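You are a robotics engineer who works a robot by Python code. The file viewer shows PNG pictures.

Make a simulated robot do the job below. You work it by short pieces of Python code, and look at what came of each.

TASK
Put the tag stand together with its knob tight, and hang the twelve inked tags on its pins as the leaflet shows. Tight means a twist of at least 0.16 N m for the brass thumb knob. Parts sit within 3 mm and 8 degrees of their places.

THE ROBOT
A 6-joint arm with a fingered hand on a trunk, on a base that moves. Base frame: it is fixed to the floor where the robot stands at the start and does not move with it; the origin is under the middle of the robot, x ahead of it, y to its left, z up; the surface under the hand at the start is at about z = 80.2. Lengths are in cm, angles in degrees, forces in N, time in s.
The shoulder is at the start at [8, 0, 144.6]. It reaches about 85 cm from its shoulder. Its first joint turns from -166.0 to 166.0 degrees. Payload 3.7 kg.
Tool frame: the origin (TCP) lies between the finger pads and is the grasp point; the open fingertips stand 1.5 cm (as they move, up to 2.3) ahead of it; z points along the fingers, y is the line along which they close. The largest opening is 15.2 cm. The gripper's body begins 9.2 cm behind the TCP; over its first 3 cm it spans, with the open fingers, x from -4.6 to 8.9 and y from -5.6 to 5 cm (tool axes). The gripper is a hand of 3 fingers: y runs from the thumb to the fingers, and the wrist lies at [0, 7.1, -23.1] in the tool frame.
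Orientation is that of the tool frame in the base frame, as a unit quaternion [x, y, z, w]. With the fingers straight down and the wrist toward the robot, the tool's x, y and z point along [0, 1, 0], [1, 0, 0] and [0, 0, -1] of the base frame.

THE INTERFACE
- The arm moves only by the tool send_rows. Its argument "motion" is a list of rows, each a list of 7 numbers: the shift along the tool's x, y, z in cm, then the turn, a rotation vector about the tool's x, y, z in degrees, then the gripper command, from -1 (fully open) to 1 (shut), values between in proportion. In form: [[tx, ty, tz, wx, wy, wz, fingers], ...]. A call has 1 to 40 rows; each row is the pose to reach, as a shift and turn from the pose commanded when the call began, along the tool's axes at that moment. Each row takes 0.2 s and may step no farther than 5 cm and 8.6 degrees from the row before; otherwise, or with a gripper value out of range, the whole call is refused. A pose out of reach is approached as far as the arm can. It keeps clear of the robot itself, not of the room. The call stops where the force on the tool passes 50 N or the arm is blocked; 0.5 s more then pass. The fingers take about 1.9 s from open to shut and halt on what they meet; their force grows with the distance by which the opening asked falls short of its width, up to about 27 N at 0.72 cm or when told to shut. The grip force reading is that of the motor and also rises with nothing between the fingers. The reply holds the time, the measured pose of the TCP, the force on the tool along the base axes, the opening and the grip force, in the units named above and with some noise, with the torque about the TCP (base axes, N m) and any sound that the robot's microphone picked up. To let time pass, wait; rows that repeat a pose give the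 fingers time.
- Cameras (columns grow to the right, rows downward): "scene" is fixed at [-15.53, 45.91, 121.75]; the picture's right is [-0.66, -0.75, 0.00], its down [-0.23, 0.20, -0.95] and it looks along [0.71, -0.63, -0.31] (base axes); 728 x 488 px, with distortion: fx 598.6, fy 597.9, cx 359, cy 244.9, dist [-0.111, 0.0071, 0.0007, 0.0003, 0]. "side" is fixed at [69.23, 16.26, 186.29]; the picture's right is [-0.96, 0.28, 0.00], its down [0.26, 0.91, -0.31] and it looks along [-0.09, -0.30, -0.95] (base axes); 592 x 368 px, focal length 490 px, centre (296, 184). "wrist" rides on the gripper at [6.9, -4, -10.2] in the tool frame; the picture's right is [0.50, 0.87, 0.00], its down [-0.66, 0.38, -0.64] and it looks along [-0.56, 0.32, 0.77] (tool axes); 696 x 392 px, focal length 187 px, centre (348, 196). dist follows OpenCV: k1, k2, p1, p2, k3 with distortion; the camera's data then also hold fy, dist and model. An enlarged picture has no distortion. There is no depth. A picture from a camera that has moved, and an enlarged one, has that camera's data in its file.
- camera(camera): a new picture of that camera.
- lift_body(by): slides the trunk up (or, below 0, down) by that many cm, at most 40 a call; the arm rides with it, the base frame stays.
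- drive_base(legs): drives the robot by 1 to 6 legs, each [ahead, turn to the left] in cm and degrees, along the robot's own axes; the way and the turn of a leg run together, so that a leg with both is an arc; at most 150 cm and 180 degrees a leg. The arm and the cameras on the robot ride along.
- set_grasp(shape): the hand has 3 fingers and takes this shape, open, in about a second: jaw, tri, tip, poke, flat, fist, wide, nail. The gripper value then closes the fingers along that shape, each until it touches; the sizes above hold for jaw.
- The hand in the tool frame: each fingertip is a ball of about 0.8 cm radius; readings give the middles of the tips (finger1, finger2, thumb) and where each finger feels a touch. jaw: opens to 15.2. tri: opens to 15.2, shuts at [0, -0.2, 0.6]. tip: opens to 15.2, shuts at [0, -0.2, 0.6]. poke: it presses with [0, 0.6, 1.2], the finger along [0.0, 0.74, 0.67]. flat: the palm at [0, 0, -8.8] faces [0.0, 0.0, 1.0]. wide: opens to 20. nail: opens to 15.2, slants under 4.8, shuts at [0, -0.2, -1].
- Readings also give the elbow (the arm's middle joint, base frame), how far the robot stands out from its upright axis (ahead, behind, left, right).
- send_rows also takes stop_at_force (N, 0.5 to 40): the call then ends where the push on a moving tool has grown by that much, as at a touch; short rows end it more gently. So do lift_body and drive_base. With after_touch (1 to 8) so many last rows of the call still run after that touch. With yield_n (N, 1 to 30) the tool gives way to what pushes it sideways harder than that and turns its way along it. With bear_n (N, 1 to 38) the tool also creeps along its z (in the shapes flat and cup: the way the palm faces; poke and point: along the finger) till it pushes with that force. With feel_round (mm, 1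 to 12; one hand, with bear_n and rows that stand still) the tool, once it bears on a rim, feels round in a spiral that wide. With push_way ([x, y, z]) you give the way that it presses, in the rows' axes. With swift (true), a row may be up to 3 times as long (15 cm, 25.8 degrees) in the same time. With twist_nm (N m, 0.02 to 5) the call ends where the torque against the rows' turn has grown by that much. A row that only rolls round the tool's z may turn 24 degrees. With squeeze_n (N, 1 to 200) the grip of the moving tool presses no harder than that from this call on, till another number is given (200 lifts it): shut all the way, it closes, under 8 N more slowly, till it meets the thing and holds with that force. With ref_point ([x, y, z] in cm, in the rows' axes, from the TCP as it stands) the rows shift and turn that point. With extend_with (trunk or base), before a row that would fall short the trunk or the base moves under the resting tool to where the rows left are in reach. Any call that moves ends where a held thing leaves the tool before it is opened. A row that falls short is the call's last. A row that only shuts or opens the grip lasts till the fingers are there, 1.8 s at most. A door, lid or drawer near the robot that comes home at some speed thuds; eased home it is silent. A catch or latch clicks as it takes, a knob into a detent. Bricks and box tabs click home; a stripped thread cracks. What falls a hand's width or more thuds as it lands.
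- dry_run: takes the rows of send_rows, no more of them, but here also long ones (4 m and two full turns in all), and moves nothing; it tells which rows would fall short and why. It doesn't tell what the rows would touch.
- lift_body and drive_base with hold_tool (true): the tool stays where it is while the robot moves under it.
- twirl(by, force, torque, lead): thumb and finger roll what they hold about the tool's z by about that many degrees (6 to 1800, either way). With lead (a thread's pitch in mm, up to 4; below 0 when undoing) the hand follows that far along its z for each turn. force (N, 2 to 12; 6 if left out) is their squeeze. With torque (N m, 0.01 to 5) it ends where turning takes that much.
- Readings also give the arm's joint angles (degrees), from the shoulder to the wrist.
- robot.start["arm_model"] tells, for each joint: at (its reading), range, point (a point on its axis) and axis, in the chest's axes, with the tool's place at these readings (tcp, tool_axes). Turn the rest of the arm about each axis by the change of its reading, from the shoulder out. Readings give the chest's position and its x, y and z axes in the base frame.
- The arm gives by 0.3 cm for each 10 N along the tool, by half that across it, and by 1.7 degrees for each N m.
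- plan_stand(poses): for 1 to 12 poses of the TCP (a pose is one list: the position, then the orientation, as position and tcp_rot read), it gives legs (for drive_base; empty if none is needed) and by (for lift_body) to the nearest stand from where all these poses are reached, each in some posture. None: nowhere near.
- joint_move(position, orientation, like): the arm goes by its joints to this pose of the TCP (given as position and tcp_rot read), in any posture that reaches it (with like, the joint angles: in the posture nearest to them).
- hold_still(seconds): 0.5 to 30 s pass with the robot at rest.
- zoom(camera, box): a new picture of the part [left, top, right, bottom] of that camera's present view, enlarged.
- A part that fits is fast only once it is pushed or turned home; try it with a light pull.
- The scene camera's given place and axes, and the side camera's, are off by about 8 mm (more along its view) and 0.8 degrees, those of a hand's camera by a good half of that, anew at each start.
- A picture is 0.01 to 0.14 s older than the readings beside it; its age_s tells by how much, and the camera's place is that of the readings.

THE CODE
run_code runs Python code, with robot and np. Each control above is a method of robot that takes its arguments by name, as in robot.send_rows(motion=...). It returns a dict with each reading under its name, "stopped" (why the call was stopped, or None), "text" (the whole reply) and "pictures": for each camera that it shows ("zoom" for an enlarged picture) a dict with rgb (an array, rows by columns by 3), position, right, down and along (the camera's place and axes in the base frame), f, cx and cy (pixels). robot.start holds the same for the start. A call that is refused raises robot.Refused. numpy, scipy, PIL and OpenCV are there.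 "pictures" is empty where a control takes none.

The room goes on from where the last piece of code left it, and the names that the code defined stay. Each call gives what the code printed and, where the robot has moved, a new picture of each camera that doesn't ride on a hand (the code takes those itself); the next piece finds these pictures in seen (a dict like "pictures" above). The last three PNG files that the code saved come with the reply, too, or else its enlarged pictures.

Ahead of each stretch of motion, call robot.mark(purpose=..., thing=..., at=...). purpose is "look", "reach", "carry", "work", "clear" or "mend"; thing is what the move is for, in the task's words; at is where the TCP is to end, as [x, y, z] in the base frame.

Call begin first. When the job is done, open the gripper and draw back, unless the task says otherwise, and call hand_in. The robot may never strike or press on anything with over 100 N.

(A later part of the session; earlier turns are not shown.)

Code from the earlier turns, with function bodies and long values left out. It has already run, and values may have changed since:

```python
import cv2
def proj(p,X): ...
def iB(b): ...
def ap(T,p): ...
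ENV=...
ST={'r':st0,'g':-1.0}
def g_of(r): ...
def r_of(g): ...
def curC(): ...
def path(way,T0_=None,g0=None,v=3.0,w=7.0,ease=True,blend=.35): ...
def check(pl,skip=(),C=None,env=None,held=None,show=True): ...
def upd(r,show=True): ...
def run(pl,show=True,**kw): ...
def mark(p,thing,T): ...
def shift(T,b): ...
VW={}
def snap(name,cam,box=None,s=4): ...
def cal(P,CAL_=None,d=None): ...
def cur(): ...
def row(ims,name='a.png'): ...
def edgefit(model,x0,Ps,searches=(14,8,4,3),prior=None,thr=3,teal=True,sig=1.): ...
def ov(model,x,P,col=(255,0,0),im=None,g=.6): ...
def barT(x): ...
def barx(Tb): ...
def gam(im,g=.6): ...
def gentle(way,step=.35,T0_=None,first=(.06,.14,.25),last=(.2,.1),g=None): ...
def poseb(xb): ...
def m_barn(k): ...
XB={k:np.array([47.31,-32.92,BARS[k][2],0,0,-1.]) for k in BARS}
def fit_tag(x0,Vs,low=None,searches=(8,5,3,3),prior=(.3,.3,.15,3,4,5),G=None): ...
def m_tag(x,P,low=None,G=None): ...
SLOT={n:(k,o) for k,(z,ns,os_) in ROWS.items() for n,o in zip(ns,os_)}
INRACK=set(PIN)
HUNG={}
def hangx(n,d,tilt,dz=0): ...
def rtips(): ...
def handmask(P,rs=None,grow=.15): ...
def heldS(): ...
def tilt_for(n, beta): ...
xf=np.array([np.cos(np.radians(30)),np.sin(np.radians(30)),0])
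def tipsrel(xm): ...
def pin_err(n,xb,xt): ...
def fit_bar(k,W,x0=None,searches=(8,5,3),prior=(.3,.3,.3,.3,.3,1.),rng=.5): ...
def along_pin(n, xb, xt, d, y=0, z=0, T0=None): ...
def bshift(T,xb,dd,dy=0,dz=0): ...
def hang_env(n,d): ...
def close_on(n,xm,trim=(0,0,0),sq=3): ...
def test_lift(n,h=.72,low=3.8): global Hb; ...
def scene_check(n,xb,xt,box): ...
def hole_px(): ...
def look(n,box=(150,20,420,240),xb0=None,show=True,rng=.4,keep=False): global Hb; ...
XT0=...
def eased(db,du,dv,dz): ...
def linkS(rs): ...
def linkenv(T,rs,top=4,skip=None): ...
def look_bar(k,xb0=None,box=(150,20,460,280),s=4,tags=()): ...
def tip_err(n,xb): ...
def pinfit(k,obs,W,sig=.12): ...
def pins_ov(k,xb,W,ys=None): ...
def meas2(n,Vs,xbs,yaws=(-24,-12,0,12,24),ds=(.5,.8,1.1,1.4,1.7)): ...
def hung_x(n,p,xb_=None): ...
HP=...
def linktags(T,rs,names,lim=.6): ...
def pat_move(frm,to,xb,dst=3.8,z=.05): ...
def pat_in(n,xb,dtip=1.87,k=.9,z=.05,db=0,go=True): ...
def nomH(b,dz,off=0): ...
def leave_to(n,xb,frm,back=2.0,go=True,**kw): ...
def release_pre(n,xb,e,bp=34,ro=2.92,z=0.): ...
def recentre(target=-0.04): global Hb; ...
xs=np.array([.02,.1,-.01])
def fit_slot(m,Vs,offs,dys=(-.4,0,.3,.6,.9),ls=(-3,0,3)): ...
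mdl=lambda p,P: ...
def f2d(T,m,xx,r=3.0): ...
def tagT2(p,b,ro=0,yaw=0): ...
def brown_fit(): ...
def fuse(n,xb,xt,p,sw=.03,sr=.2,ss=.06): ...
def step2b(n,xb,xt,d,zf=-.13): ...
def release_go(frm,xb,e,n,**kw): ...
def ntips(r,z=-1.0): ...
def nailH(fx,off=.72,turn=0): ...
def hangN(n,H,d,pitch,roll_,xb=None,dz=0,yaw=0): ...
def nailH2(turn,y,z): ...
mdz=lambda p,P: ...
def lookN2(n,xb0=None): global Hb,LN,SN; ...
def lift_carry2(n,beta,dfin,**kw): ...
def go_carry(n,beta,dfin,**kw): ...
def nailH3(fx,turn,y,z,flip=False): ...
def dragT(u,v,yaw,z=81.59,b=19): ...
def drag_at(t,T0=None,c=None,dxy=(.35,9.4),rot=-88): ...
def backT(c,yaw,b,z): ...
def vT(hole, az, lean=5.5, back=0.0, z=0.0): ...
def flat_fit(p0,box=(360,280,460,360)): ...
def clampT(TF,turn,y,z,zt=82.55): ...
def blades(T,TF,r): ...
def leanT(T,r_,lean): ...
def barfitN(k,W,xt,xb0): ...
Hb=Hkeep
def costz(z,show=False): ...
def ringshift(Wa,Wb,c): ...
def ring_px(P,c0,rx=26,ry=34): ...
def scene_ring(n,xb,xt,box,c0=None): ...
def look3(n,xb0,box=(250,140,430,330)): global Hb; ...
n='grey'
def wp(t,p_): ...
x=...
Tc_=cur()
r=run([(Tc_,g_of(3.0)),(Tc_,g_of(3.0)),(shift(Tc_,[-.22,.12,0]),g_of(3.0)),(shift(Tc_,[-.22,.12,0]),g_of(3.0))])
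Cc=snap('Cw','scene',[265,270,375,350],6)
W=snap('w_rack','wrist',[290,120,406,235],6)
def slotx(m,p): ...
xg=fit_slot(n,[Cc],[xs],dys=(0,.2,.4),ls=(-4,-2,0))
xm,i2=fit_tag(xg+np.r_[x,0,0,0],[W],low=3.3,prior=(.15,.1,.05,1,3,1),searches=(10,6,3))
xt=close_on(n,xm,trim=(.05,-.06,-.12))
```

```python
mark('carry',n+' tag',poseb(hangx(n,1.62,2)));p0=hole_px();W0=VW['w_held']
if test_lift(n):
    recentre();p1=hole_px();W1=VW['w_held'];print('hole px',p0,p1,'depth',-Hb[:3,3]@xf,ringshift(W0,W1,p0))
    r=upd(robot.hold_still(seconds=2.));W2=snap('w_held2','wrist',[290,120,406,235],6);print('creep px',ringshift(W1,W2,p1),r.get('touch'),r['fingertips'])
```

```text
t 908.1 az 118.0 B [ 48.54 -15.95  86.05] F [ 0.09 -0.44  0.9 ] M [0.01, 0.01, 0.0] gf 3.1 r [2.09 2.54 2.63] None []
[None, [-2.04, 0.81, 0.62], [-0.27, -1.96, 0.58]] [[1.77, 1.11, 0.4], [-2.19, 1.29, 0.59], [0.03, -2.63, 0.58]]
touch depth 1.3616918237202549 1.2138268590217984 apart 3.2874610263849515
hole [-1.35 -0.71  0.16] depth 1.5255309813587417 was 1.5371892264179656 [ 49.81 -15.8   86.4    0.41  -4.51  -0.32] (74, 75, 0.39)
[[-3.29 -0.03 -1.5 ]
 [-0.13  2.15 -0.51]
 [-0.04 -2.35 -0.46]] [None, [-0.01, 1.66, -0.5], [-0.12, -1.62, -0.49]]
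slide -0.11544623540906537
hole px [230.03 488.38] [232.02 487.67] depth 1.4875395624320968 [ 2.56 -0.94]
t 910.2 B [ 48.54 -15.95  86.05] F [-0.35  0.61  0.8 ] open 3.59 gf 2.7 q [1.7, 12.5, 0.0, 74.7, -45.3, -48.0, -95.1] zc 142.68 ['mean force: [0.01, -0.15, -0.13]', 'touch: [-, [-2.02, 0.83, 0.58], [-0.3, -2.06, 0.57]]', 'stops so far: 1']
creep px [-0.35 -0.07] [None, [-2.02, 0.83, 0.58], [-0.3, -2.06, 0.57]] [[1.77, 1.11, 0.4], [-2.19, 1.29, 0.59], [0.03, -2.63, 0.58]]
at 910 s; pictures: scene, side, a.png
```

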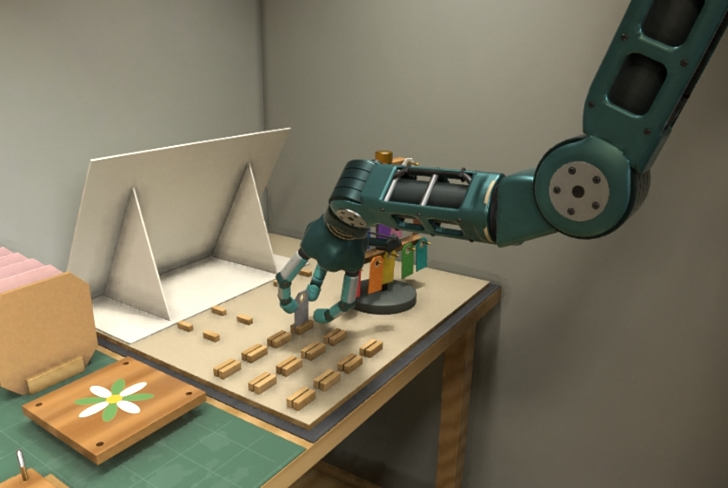

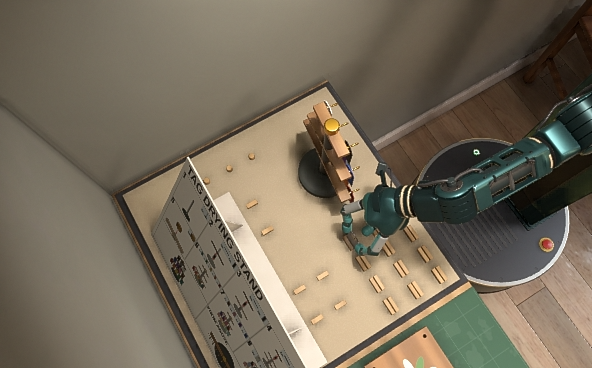

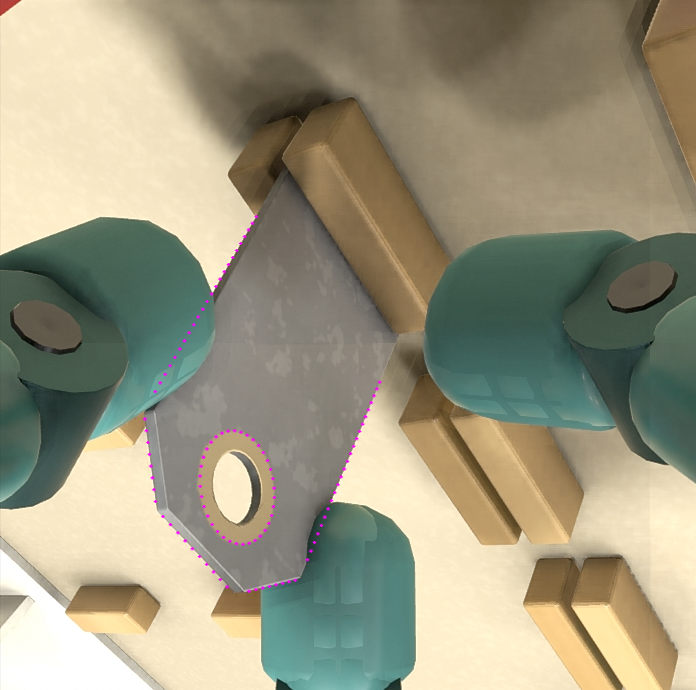

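```python
INRACK.discard(n);ENV.pop(n,None);C=curC()
def pinclear(T,rs,xb=None):
    xb=XB['S'] if xb is None else xb;S,lab=linkS(rs);P=ap(np.linalg.inv(barT(xb))@T,S[:,:3]);o={}
    ds=np.linspace(0,2.53,52);rr=np.interp(ds,[0,1.85,1.97,2.53],[.17,.17,.29,.07])
    for y in(4.42,-4.42):
        dx=P[:,0,None]+1.095+ds;rad=np.hypot(P[:,1]-y,P[:,2]+.5)[:,None]-rr;D=np.hypot(dx,np.maximum(rad,0))-S[:,3,None];i,j=np.unravel_index(D.argmin(),D.shape);o[y]=(round(D[i,j],2),lab[i],round(ds[j],2))
    return o
print('white check',pinclear(shift(np.eye(4),[0,0,0]),[2.]*3)[4.42][0])
for bb in(22,26,30,34):
    tl=tilt_for('grey',bb)
    for dd in(1.55,1.68):
        T=poseb(hangx('grey',dd,tl,-.05));print(bb,tl,dd,linktags(T,[2.1,2.54,2.63],['black','white'],1.),linktags(T,[2.82]*3,['black','white'],1.),pinclear(T,[2.1,2.54,2.63]),pinclear(T,[2.82]*3))
```

```text
white check 114.05
22 1.25 1.55 {'f2m-black': -0.12, 'thm-white': -0.12} {'f2m-black': -0.2, 'thm-white': -0.19} {4.42: (np.float64(0.12), 'f2m', np.float64(1.39)), -4.42: (np.float64(0.26), 'thm', np.float64(1.29))} {4.42: (np.float64(0.05), 'f2t', np.float64(1.34)), -4.42: (np.float64(0.21), 'thm', np.float64(1.24))}
22 1.25 1.68 {'f2m-black': 0.0, 'thm-white': -0.0} {'f2m-black': -0.08, 'thm-white': -0.07} {4.42: (np.float64(0.09), 'f2m', np.float64(1.98)), -4.42: (np.float64(0.26), 'thm', np.float64(1.44))} {4.42: (np.float64(0.05), 'f2t', np.float64(1.44)), -4.42: (np.float64(0.21), 'thm', np.float64(1.34))}
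26 5.25 1.55 {'f2m-black': -0.05, 'thm-white': -0.05} {'f2m-black': -0.12, 'thm-white': -0.11} {4.42: (np.float64(0.12), 'f2m', np.float64(1.49)), -4.42: (np.float64(0.27), 'thm', np.float64(1.39))} {4.42: (np.float64(0.06), 'f2t', np.float64(1.39)), -4.42: (np.float64(0.23), 'thm', np.float64(1.29))}
26 5.25 1.68 {'f2m-black': 0.07, 'thm-white': 0.07} {'f2m-black': 0.0, 'thm-white': 0.01} {4.42: (np.float64(0.07), 'f2m', np.float64(1.98)), -4.42: (np.float64(0.25), 'thm', np.float64(1.98))} {4.42: (np.float64(0.05), 'f2m', np.float64(1.98)), -4.42: (np.float64(0.23), 'thm', np.float64(1.44))}
30 9.25 1.55 {'f2m-black': 0.02, 'thm-white': 0.03} {'f2t-black': -0.06, 'thm-white': -0.03} {4.42: (np.float64(0.09), 'f2m', np.float64(1.98)), -4.42: (np.float64(0.28), 'thm', np.float64(1.98))} {4.42: (np.float64(0.06), 'f2t', np.float64(1.44)), -4.42: (np.float64(0.24), 'thm', np.float64(1.39))}
30 9.25 1.68 {'f2m-black': 0.14, 'thm-white': 0.15} {'f2t-black': 0.07, 'thm-white': 0.09} {4.42: (np.float64(0.05), 'f2m', np.float64(1.98)), -4.42: (np.float64(0.23), 'thm', np.float64(1.98))} {4.42: (np.float64(0.02), 'f2m', np.float64(1.98)), -4.42: (np.float64(0.21), 'thm', np.float64(1.98))}
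34 13.25 1.55 {'f2t-black': 0.06, 'tht-white': 0.08} {'f2t-black': -0.08, 'tht-white': -0.02} {4.42: (np.float64(0.07), 'f2m', np.float64(1.98)), -4.42: (np.float64(0.25), 'thm', np.float64(1.98))} {4.42: (np.float64(0.05), 'f2m', np.float64(1.98)), -4.42: (np.float64(0.24), 'thm', np.float64(1.98))}
34 13.25 1.68 {'f2t-black': 0.19, 'tht-white': 0.21} {'f2t-black': 0.05, 'tht-white': 0.11} {4.42: (np.float64(0.03), 'f2m', np.float64(1.98)), -4.42: (np.float64(0.21), 'thm', np.float64(1.98))} {4.42: (np.float64(0.0), 'f2m', np.float64(1.98)), -4.42: (np.float64(0.19), 'thm', np.float64(1.98))}
at 910 s; pictures: none, as the robot has not moved
```

```python
tl=8.25;Tc_=cur();x0=barx(Tc_@Hb);xp=hangx(n,3.3,tl);x1=hangx(n,5.3,tl)
def X(p_,t):return poseb(np.r_[p_,x0[3:]*(1-t)+xp[3:]*t])
up=gentle([shift(Tc_,[0,0,1.0])],step=.6,first=(.15,.35),last=())
way=[(X([49.7,-15.5,89.8],0),None),(X([46.8,-14.8,93.2],.15),None),(X([41.8,-19.5,98.6],.6),None),(X([39.9,-27.0,102.9],.9),None),(poseb(x1),None),(poseb(xp),None)]
pl=up+path(way,T0_=up[-1][0],v=2.5,w=6);pl+=[pl[-1]]
o,bad=check(pl[4:],skip=('h'+n,),held=heldS());o2,_=check(pl[4:-4],skip=('h'+n,),held=heldS());print([linkenv(T,rtips(),1,skip=())[0][:2] for T,g in pl])
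if not bad and o[0][0]>.3 and o2[0][0]>.9:
    r=run(pl);print(r.get('touch'),r['fingertips'])
    if not r['stopped']:
        W2=snap('w_held2','wrist',[290,120,406,235],6);print('creep px',ringshift(W1,W2,p1))
        xb,xt,e=look(n,box=(190,100,430,330),keep=True);p=scene_ring(n,xb,xt,[345,135,445,215]);xbf=fuse(n,xb,xt,p)
```

```text
rows 14 unreach [] clear [(0.5, 'pS0', 'th', 12), (0.51, 'pS2', 'f2', 12), (0.64, 'pS1', 'held', 12), (1.13, 'pS1', 'f2', 12), (1.51, 'pS1', 'th', 11)]
  qmin [  -0.    1.   88.  -41.  -70. -134.] qmax [  28.   10.  122.  -18.  -56. -103.] maxstep [4. 3. 7. 3. 4. 4.]
rows 10 unreach [] clear [(2.2, 'pS1', 'th', 9), (2.4, 'pS2', 'f2', 9), (2.41, 'pM3', 'held', 7), (2.5, 'pS2', 'th', 6), (2.6, 'pM3', 'th', 5)]
  qmin [  -0.    1.   88.  -41.  -70. -131.] qmax [  24.   10.  122.  -21.  -56. -103.] maxstep [4. 3. 7. 3. 4. 4.]
[(1.17, 'barL'), (1.29, 'barL'), (1.58, 'barL'), (2.37, 'barL'), (3.49, 'red'), (3.32, 'blue'), (2.74, 'blue'), (2.71, 'blue'), (2.85, 'blue'), (2.51, 'pS2'), (2.31, 'pS2'), (2.31, 'pS2'), (2.7, 'pS1'), (2.15, 'pS1'), (1.91, 'pS2'), (0.91, 'pS0'), (0.26, 'pS2'), (0.26, 'pS2')]
t 914.1 B [ 40.85 -31.95 103.6 ] F [-0.78 -0.2  -0.3 ] open 3.59 gf 2.6 q [27.1, 10.0, 0.0, 115.3, -19.1, -68.8, -133.6] zc 142.68 ['touch: [-, [-1.92, 0.73, 0.68], [-0.32, -2.01, 0.56]]', "joints allow a turn about the tool's z of: [70.0, -30.0]", 'stops so far: 1']
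[None, [-1.92, 0.73, 0.68], [-0.32, -2.01, 0.56]] [[1.77, 1.11, 0.4], [-2.19, 1.29, 0.59], [0.03, -2.63, 0.58]]
creep px [-1.   -0.03]
bar [-0.02  0.   -0.06  0.06 -0.01  0.37] (134, 147, 0.5) tag (83, 86, 0.48) hole in hand [-1.29 -0.75  0.09] range 13.9 
 d,y,z [3.22 0.05 0.14] tag turn [-0.98 -6.87 -0.34]
ring [358.75 199.9 ] (31.536489486694336, 55.99198913574219) 17.505605697631836 model [365.92 196.22] right/up [-0.18 -0.09] (84, 86, 0.39) [-0.01  0.01 -0.04 -0.02 -0.01  0.08]
ray [ 0.72  0.52 -0.46] shift [ 0.14  0.1  -0.09] res [-0.   0.   0.9  0.3  0.1] d,y,z [3.09 0.15 0.06] [-0.16 -0.08  0.03  0.06 -0.01  0.37]
at 914 s; pictures: scene, side, a.png, b.png
```

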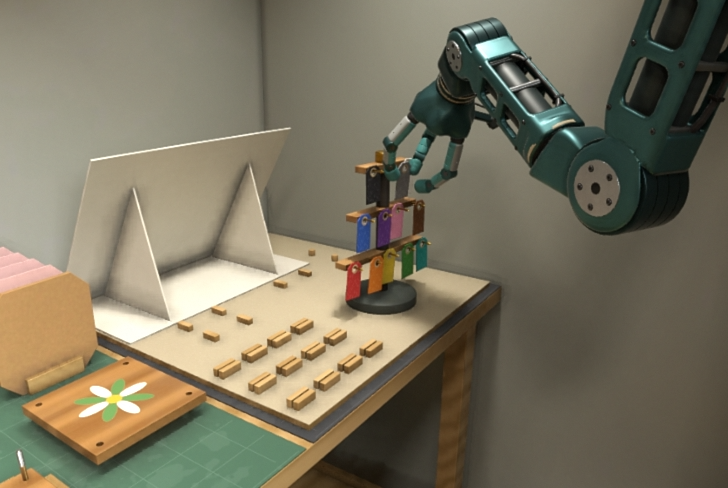

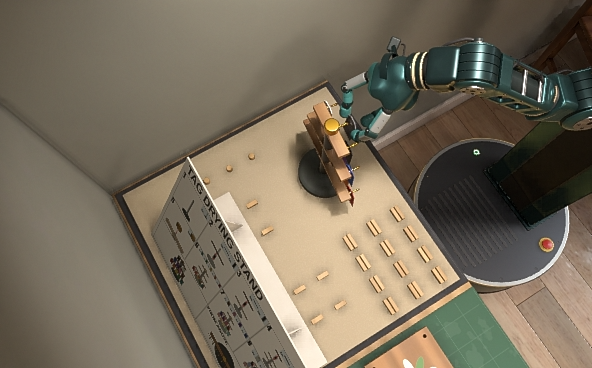

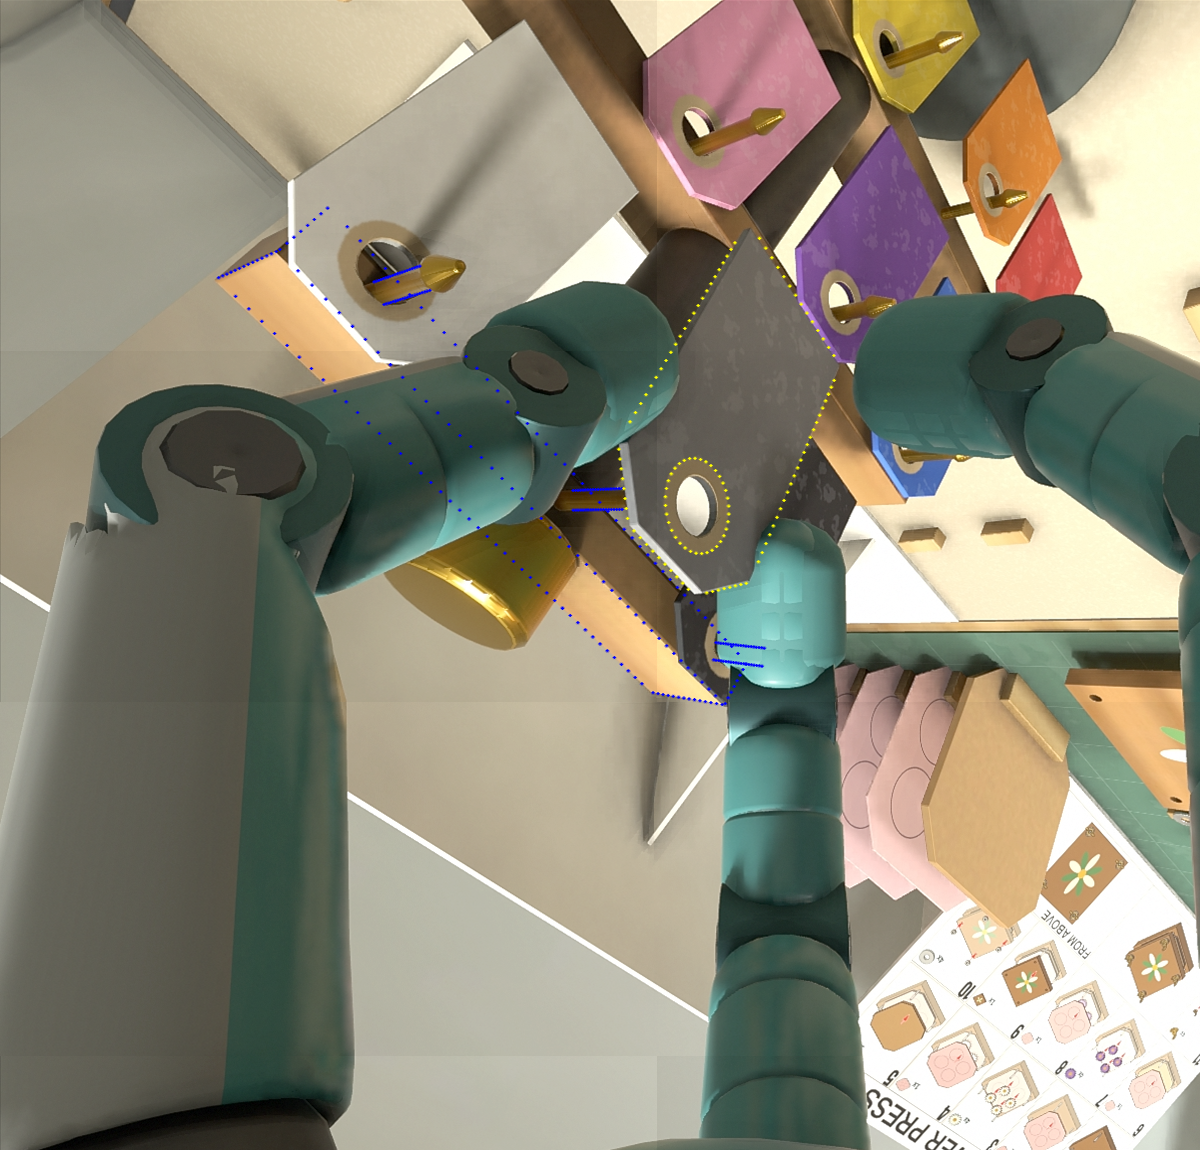

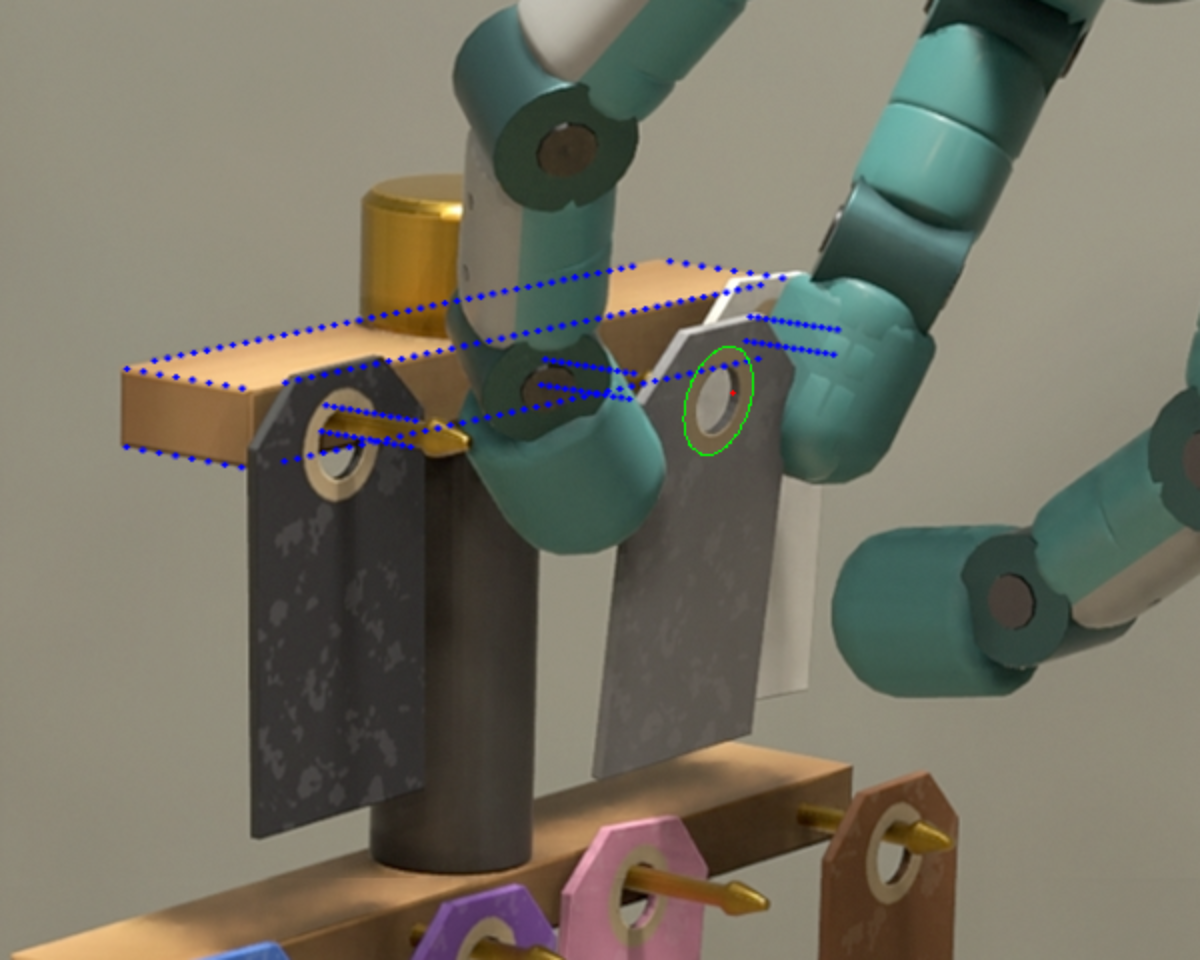

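```python
xb=xbf
pl=[(along_pin(n,xb,xt,d_,y_,z_),ST['g']) for d_,y_,z_ in((2.98,.07,.03),(2.8,0,0),(2.6,0,-.02),(2.42,0,-.02),(2.35,0,-.02),(2.35,0,-.02))];r=run(pl,stop_at_force=3);print(r.get('touch'))
xb2,xt=look3(n,xb,box=(220,130,430,300));p=scene_ring(n,xb2,xt,[345,135,445,215],c0=(338,197));xbf=fuse(n,xb2,xt,p)
W=VW['w_last'];row([cv2.resize(pins_ov('S',xb2,W)[150:600,330:850],None,fx=2,fy=2)],'a.png')
```

```text
t 915.5 B [ 41.53 -32.22 103.43] F [ 0.04 -0.63  0.2 ] open 3.59 gf 2.8 q [27.0, 11.2, 0.0, 113.4, -19.3, -68.2, -133.2] zc 142.68 ['touch: [-, [-1.93, 0.77, 0.58], [-0.26, -2.0, 0.59]]', "joints allow a turn about the tool's z of: [70.0, -30.0]", 'stops so far: 1']
[None, [-1.93, 0.77, 0.58], [-0.26, -2.0, 0.59]]
[ 0.15  0.08 -0.01 -0.18 -0.03  0.2 ] (92, 94, 0.41)
(90, 94, 0.42) [-1.29 -0.75  0.09] d,y,z [ 2.38 -0.16  0.07]
ring [339.15 196.  ] (30.714561462402344, 54.39070129394531) 17.358314514160156 model [344.45 193.45] right/up [-0.14 -0.07] (87, 88, 0.4) [-0.    0.01 -0.04 -0.03 -0.    0.24]
ray [ 0.72  0.52 -0.46] shift [ 0.1   0.07 -0.06] res [-0.   0.   0.7  0.2  0.1] d,y,z [ 2.28 -0.08  0.01] [-0.13 -0.06  0.08 -0.12 -0.04  0.57]
at 916 s; pictures: scene, side, b.png, a.png
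```

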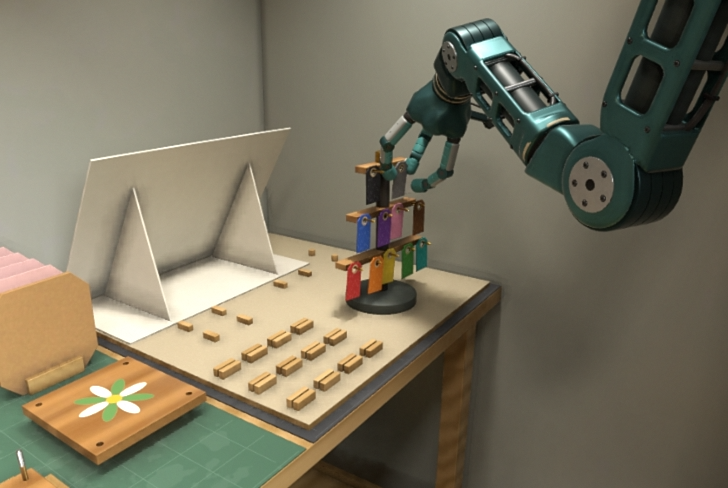

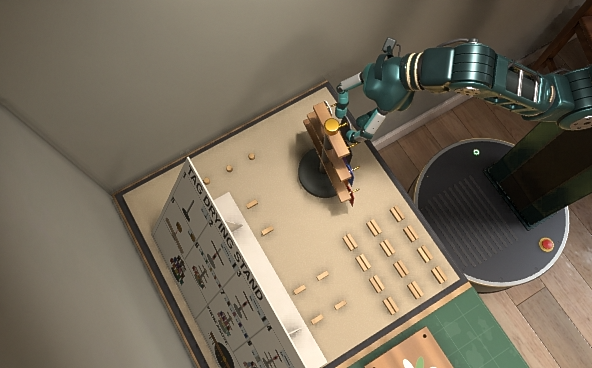

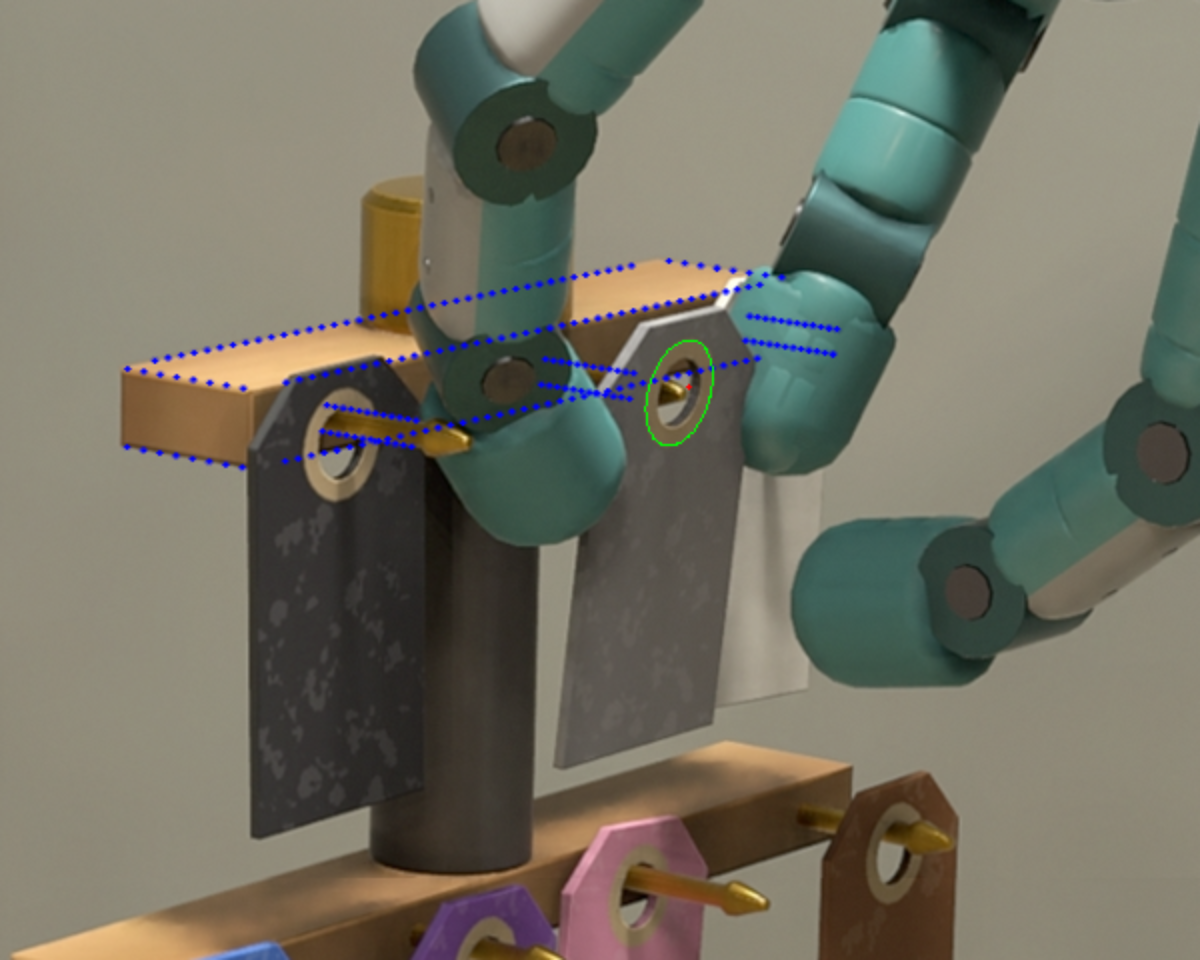

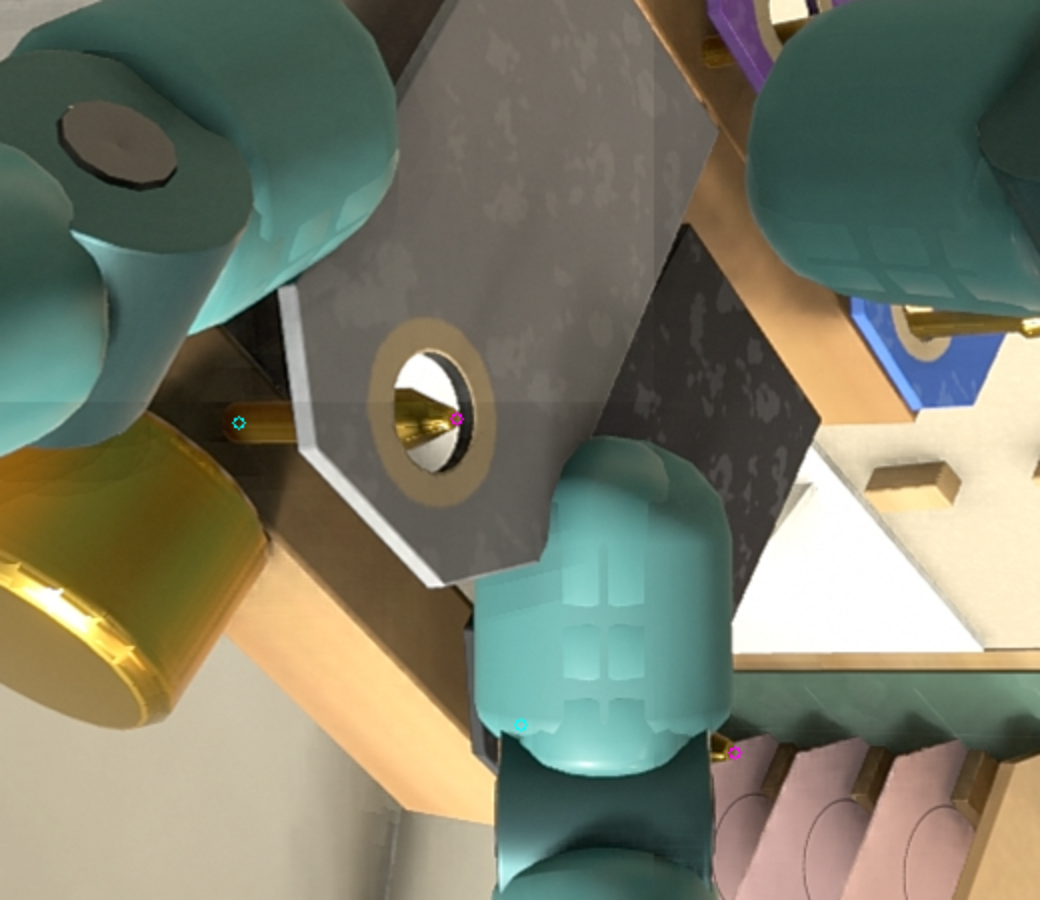

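```python
xb=xbf
pl=[(along_pin(n,xb,xt,d_,y_,z_),ST['g']) for d_,y_,z_ in((2.2,-.04,.02),(2.02,-.02,.03),(1.84,-.02,.03),(1.71,-.02,.02),(1.66,-.02,0),(1.66,-.02,0))];r=run(pl,stop_at_force=3);print(r.get('touch'))
xb2,xt=look3(n,xb,box=(220,130,430,300));Cc=snap('Cs','scene',[345,135,445,215],6)
xs_,i1=edgefit(m_barn('S'),XB['S'],[Cc],searches=(12,6,3,3),prior=[.15,.15,.15,.1,.1,.5]);print(xs_-XB['S'])
p=scene_check(n,xb2,xt,[345,135,445,215]);xbf=fuse(n,xb2,xt,p)
W=VW['w_last'];row([cv2.resize(pins_ov('S',xb2,W)[150:600,330:850],None,fx=2,fy=2)],'a.png')
```

```text
t 916.9 B [ 42.15 -32.14 103.62] F [1.07 0.12 0.  ] open 3.59 gf 2.9 q [26.5, 12.0, 0.0, 112.4, -19.8, -68.1, -132.7] zc 142.68 ['touch: [-, [-1.89, 0.79, 0.55], [-0.27, -2.03, 0.6]]', "joints allow a turn about the tool's z of: [70.0, -30.0]", 'stops so far: 1']
[None, [-1.89, 0.79, 0.55], [-0.27, -2.03, 0.6]]
[ 0.07  0.13 -0.02  0.    0.07 -0.05] (94, 95, 0.38)
(93, 99, 0.46) [-1.29 -0.75  0.09] d,y,z [ 1.78 -0.05  0.11]
[-0.    0.01 -0.04 -0.02 -0.01 -0.  ]
scene: tag right/up of the wrist estimate [-0.11 -0.05] (69, 71, 0.41) (81, 82, 0.63)
ray [ 0.72  0.52 -0.46] shift [ 0.08  0.06 -0.05] res [-0.   0.   0.6  0.2  0. ] d,y,z [1.7  0.01 0.06] [-0.15  0.02  0.12 -0.11  0.03  0.52]
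at 917 s; pictures: scene, side, b.png, a.png
```

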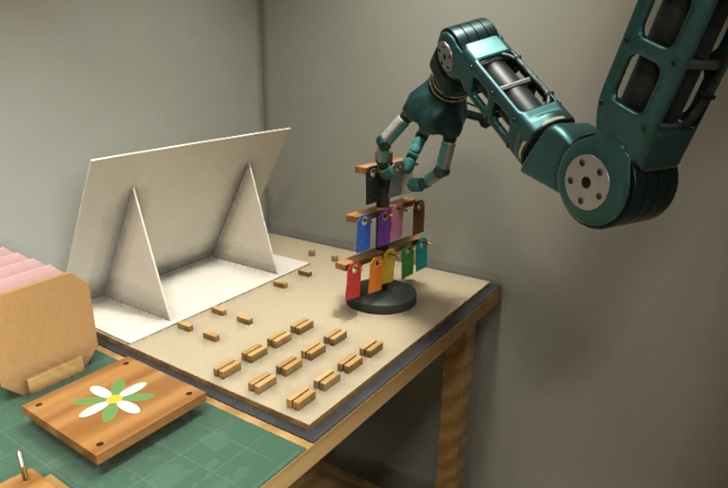

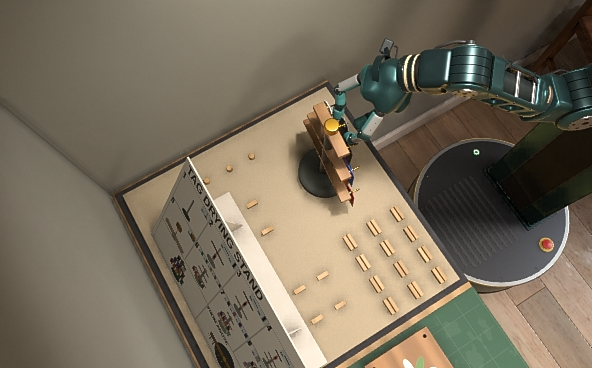

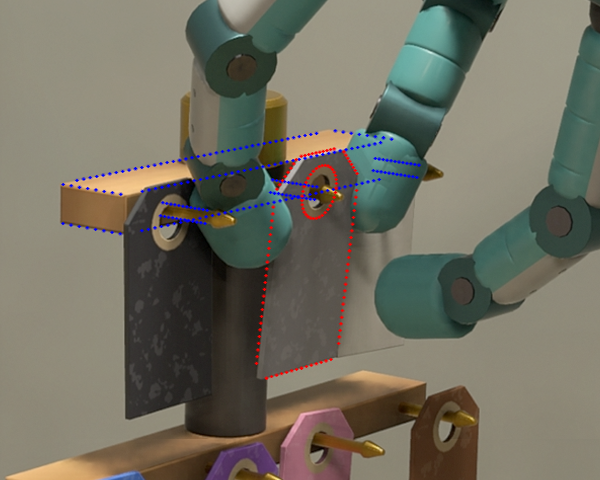

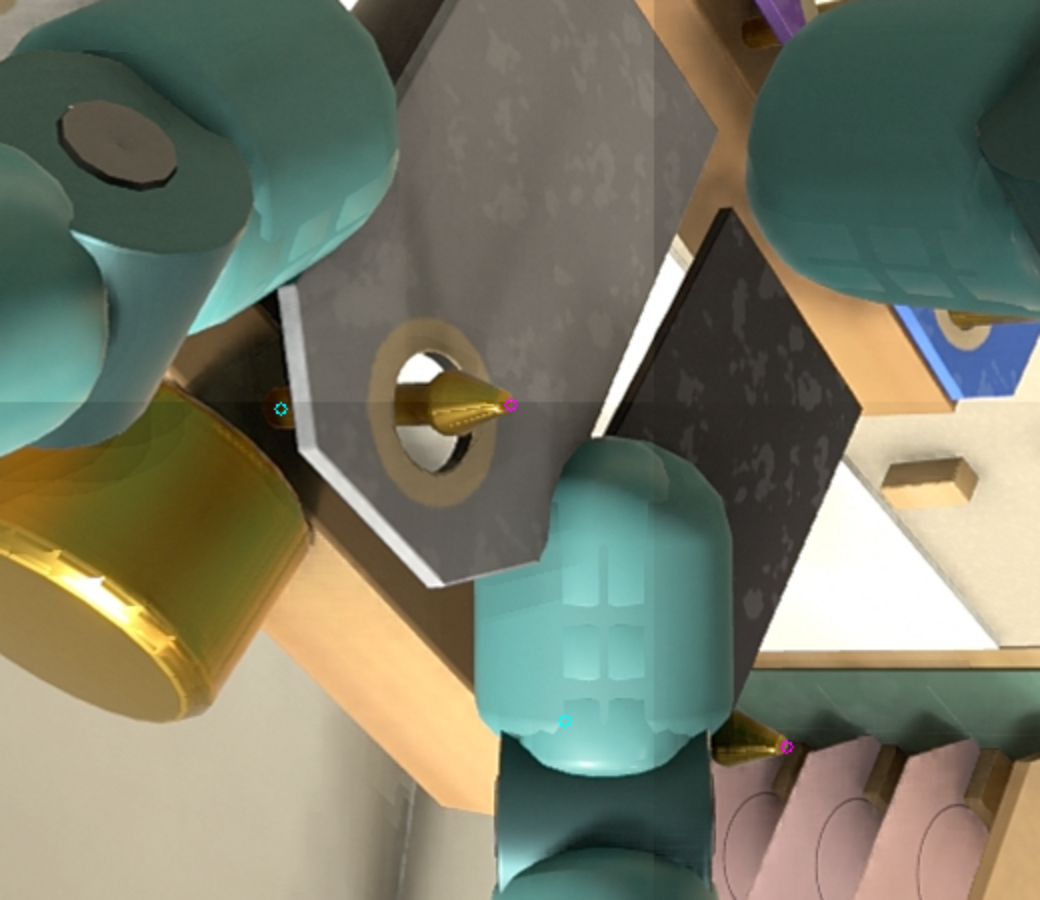

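```python
xb=xbf;e=pin_err(n,xb,xt);Tc_=cur();g=g_of(2.88);C=curC()
pl0=[(bshift(Tc_,xb,-.09,-.02,-.15),ST['g'])]*2
pl=[(bshift(Tc_,xb,d_,y_,z_),g) for d_,y_,z_ in((-.09,-.02,-.15),(-.05,-.02,-.12),(.2,-.02,-.02),(.75,-.02,.05),(1.6,0,.2),(2.7,0,.6),(3.8,0,1.1),(4.4,0,1.4))]
print([(pinclear(T,[r_of(g_)]*3)[4.42][0],linktags(T,[r_of(g_)]*3,['black','white'],.4)) for T,g_ in pl[:6]])
o,bad=check(pl[4:])
if not bad:
    r=run(pl0,stop_at_force=3)
    mark('clear',n+' tag',pl[-1][0]);r=run(pl);print(r.get('touch'));hang_env(n,1.62)
    Cc=snap('Cs','scene',[335,135,450,305],6);W=snap('w_last','wrist',[200,20,460,330],4);row([gam(Cc['rgb'],.8),gam(W['rgb'],.8)])
```

```text
[(np.float64(0.06), {'f2t-black': 0.12, 'tht-white': 0.17}), (np.float64(0.07), {'f2t-black': 0.16, 'tht-white': 0.21}), (np.float64(0.09), {}), (np.float64(0.23), {}), (np.float64(0.64), {}), (np.float64(1.55), {})]
rows 4 unreach [] clear [(0.25, 'pS0', 'th', 0), (0.28, 'pS2', 'f2', 0), (1.47, 'pS1', 'f2', 0), (10.6, 'column', 'arm', 3), (20.04, 'pS2', 'wrist', 0)]
  qmin [  27.    7.  116.  -19.  -73. -137.] qmax [  29.   10.  123.  -17.  -69. -134.] maxstep [1. 1. 3. 1. 1. 1.]
t 917.5 B [ 42.36 -32.28 103.44] F [-0.06  0.53  0.9 ] open 3.59 gf 3.2 q [26.7, 12.1, 0.0, 111.9, -19.7, -67.7, -132.7] zc 142.68 ['touch: [-, [-1.9, 0.85, 0.57], [-0.31, -2.04, 0.63]]', "joints allow a turn about the tool's z of: [70.0, -30.0]", 'stops so far: 1']
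t 919.6 B [ 37.77 -31.46 104.95] F [ 0.23  0.46 -0.4 ] open 4.17 gf 0.0 q [29.2, 6.8, 0.0, 123.1, -16.9, -72.6, -136.6] zc 142.68 ["joints allow a turn about the tool's z of: [60.0, -30.0]", 'stops so far: 1']
None
at 920 s; pictures: scene, side, a.png
```

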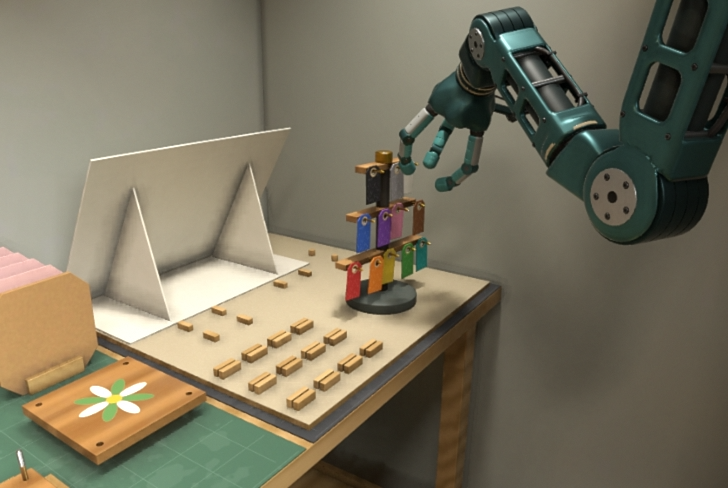

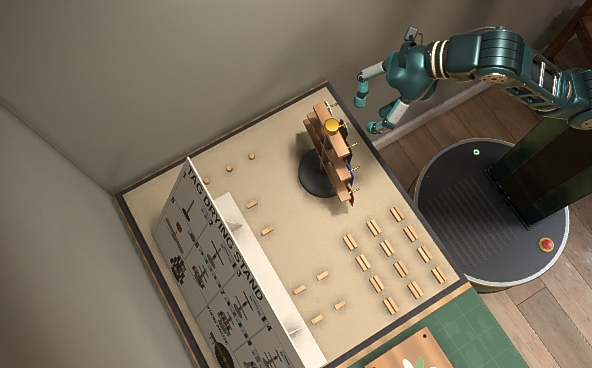

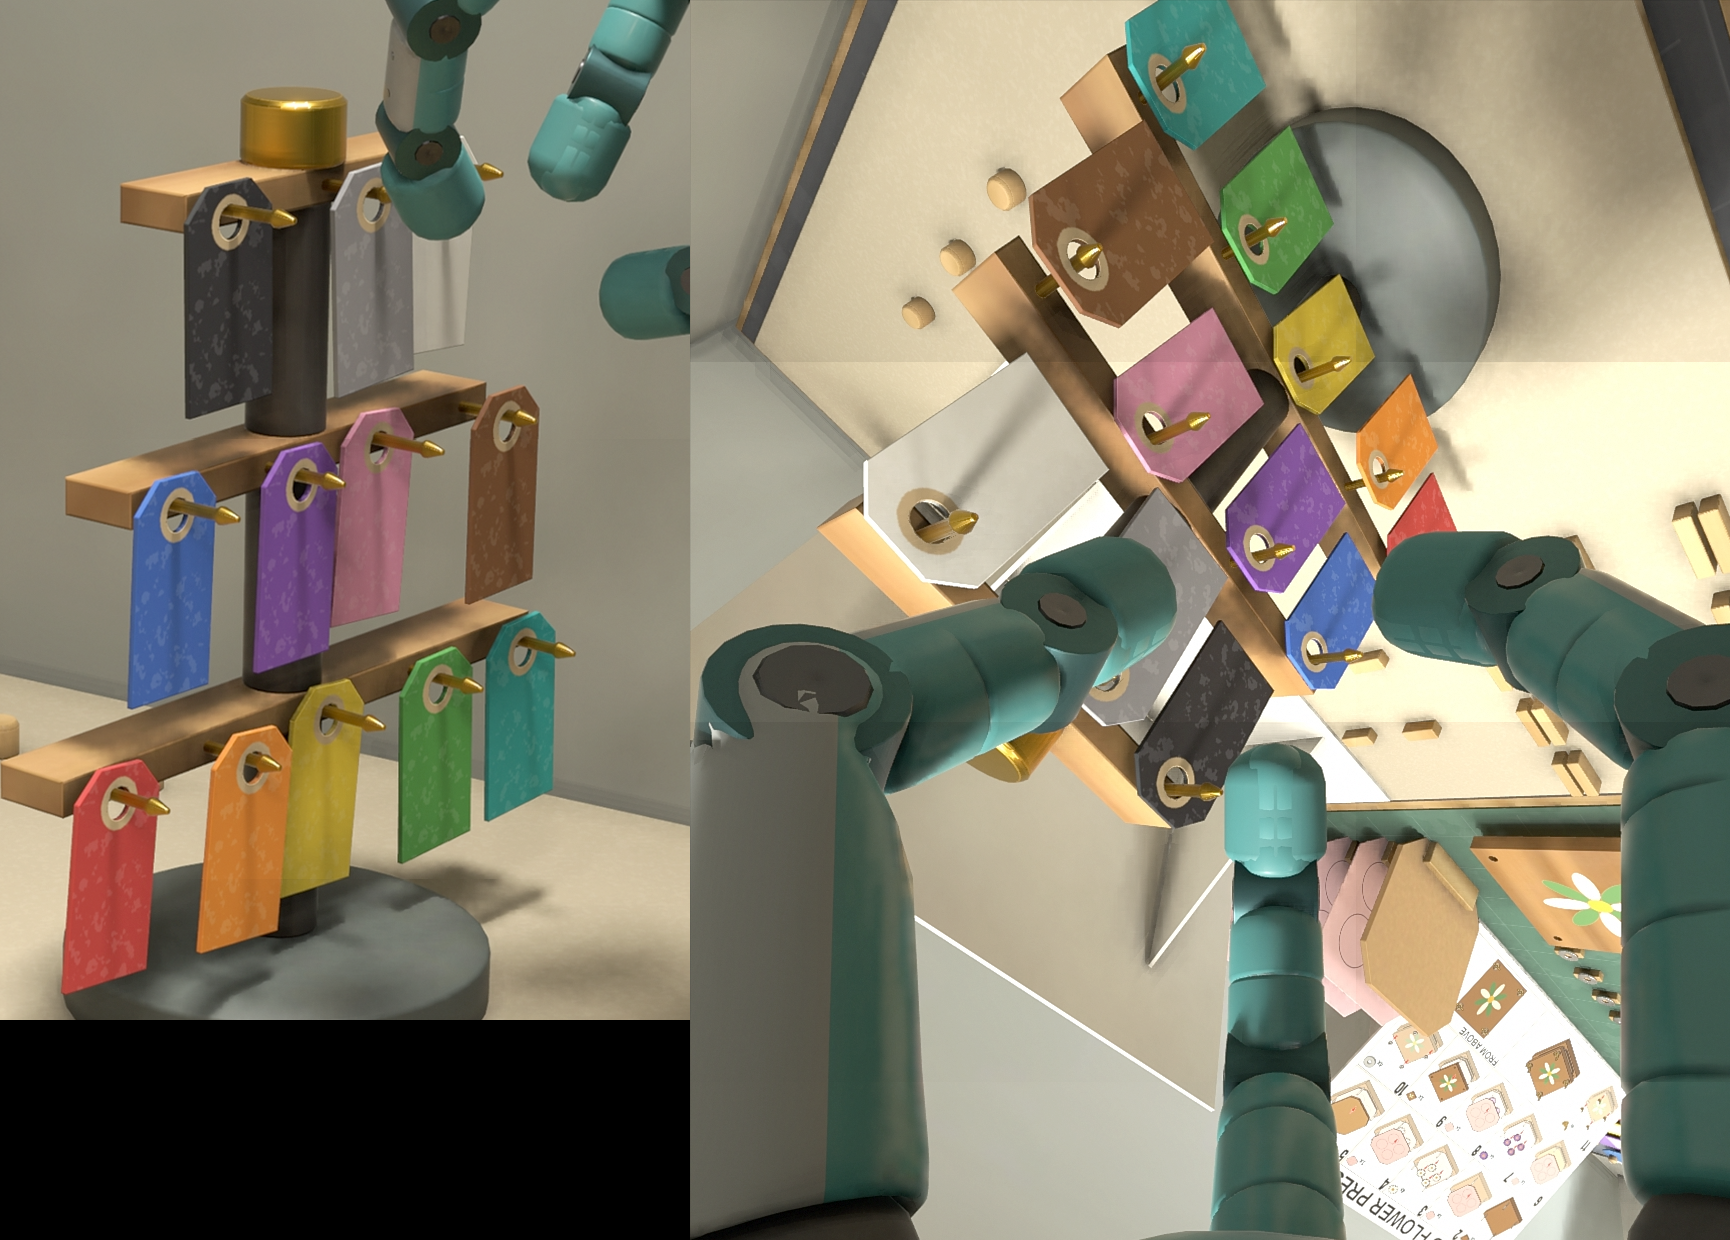

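```python
handmask(W,grow=0);xsb={};xwb={}
for k in 'SML':
    xsb[k],i1=edgefit(m_barn(k),XB[k],[Cc],searches=(12,6,3,3),prior=[.15,.15,.15,.1,.1,2.]);xwb[k],i2,_=fit_bar(k,W,None,rng=.3);print(k,XB[k],xsb[k]-XB[k],i1,xwb[k]-XB[k],i2)
ims=[gam(Cc['rgb'],.8).copy(),gam(W['rgb'],.8).copy()]
for m in SLOT:
    k=SLOT[m][0];d0=HUNG[m]
    pm,md=meas2(m,[Cc,W],[xsb[k],xwb[k]],yaws=(-10,0,10),ds=(d0-.15,d0,d0+.15));HP[m]=pm
    for i,P in enumerate((Cc,W)):
        P['tc']=ap(np.linalg.inv(barT(hung_x(m,pm))),cal(P)['position']);ims[i]=ov(md,pm,P,im=ims[i])
row(ims,'a.png')
L=snap('leaf','side',[150,150,330,368],6);row([np.rot90(L['rgb'],1)],'b.png')
```

```text
S [ 46.43 -32.67 104.5    0.     0.    -7.98] [ 0.02  0.02 -0.03 -0.01  0.    0.65] (85, 88, 0.43) [ 0.06  0.04 -0.02 -0.08  0.05  0.41] (130, 146, 0.52)
M [ 46.5  -32.67  97.28   0.     0.    -6.07] [-0.02 -0.01 -0.02 -0.1  -0.   -0.15] (125, 138, 0.52) [ 0.01  0.09 -0.05 -0.14 -0.03 -0.16] (256, 270, 0.58)
L [ 46.5  -32.72  90.12   0.     0.    -8.11] [-0.01 -0.03 -0.07  0.06 -0.01  0.08] (136, 146, 0.52) [ 0.04  0.13 -0.14  0.41 -0.95  0.33] (276, 295, 0.54)
red d,y,z,roll,tilt,yaw [ 0.57 -0.2  -0.3   5.57  0.    1.84] (149, 153, 0.46)
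orange d,y,z,roll,tilt,yaw [ 1.36 -0.2  -0.29  6.52  0.67  0.97] (197, 207, 0.51)
yellow d,y,z,roll,tilt,yaw [ 0.35 -0.19 -0.3   5.36 -0.13  2.76] (182, 192, 0.36)
green d,y,z,roll,tilt,yaw [ 0.95  0.1  -0.27 -2.3   0.01  0.36] (207, 210, 0.37)
teal d,y,z,roll,tilt,yaw [ 0.68  0.11 -0.28 -2.84 -0.04  0.31] (176, 183, 0.4)
blue d,y,z,roll,tilt,yaw [ 0.37 -0.11 -0.28  2.57  0.11  1.73] (214, 216, 0.48)
purple d,y,z,roll,tilt,yaw [ 0.97 -0.1  -0.28  2.64  0.23  1.68] (207, 218, 0.48)
pink d,y,z,roll,tilt,yaw [ 0.18 -0.19 -0.29  5.19  0.11  1.5 ] (202, 207, 0.4)
brown d,y,z,roll,tilt,yaw [ 1.49  0.02 -0.29 -0.25  0.11  1.06] (224, 225, 0.38)
black d,y,z,roll,tilt,yaw [ 0.43  0.04 -0.29 -1.89 -0.2  -1.41] (213, 216, 0.54)
grey d,y,z,roll,tilt,yaw [ 1.63  0.13 -0.3  -3.79 -0.22 -1.11] (152, 163, 0.44)
white d,y,z,roll,tilt,yaw [ 0.45 -0.13 -0.28  3.85 -0.42  2.68] (138, 147, 0.47)
at 920 s; pictures: a.png, b.png
```

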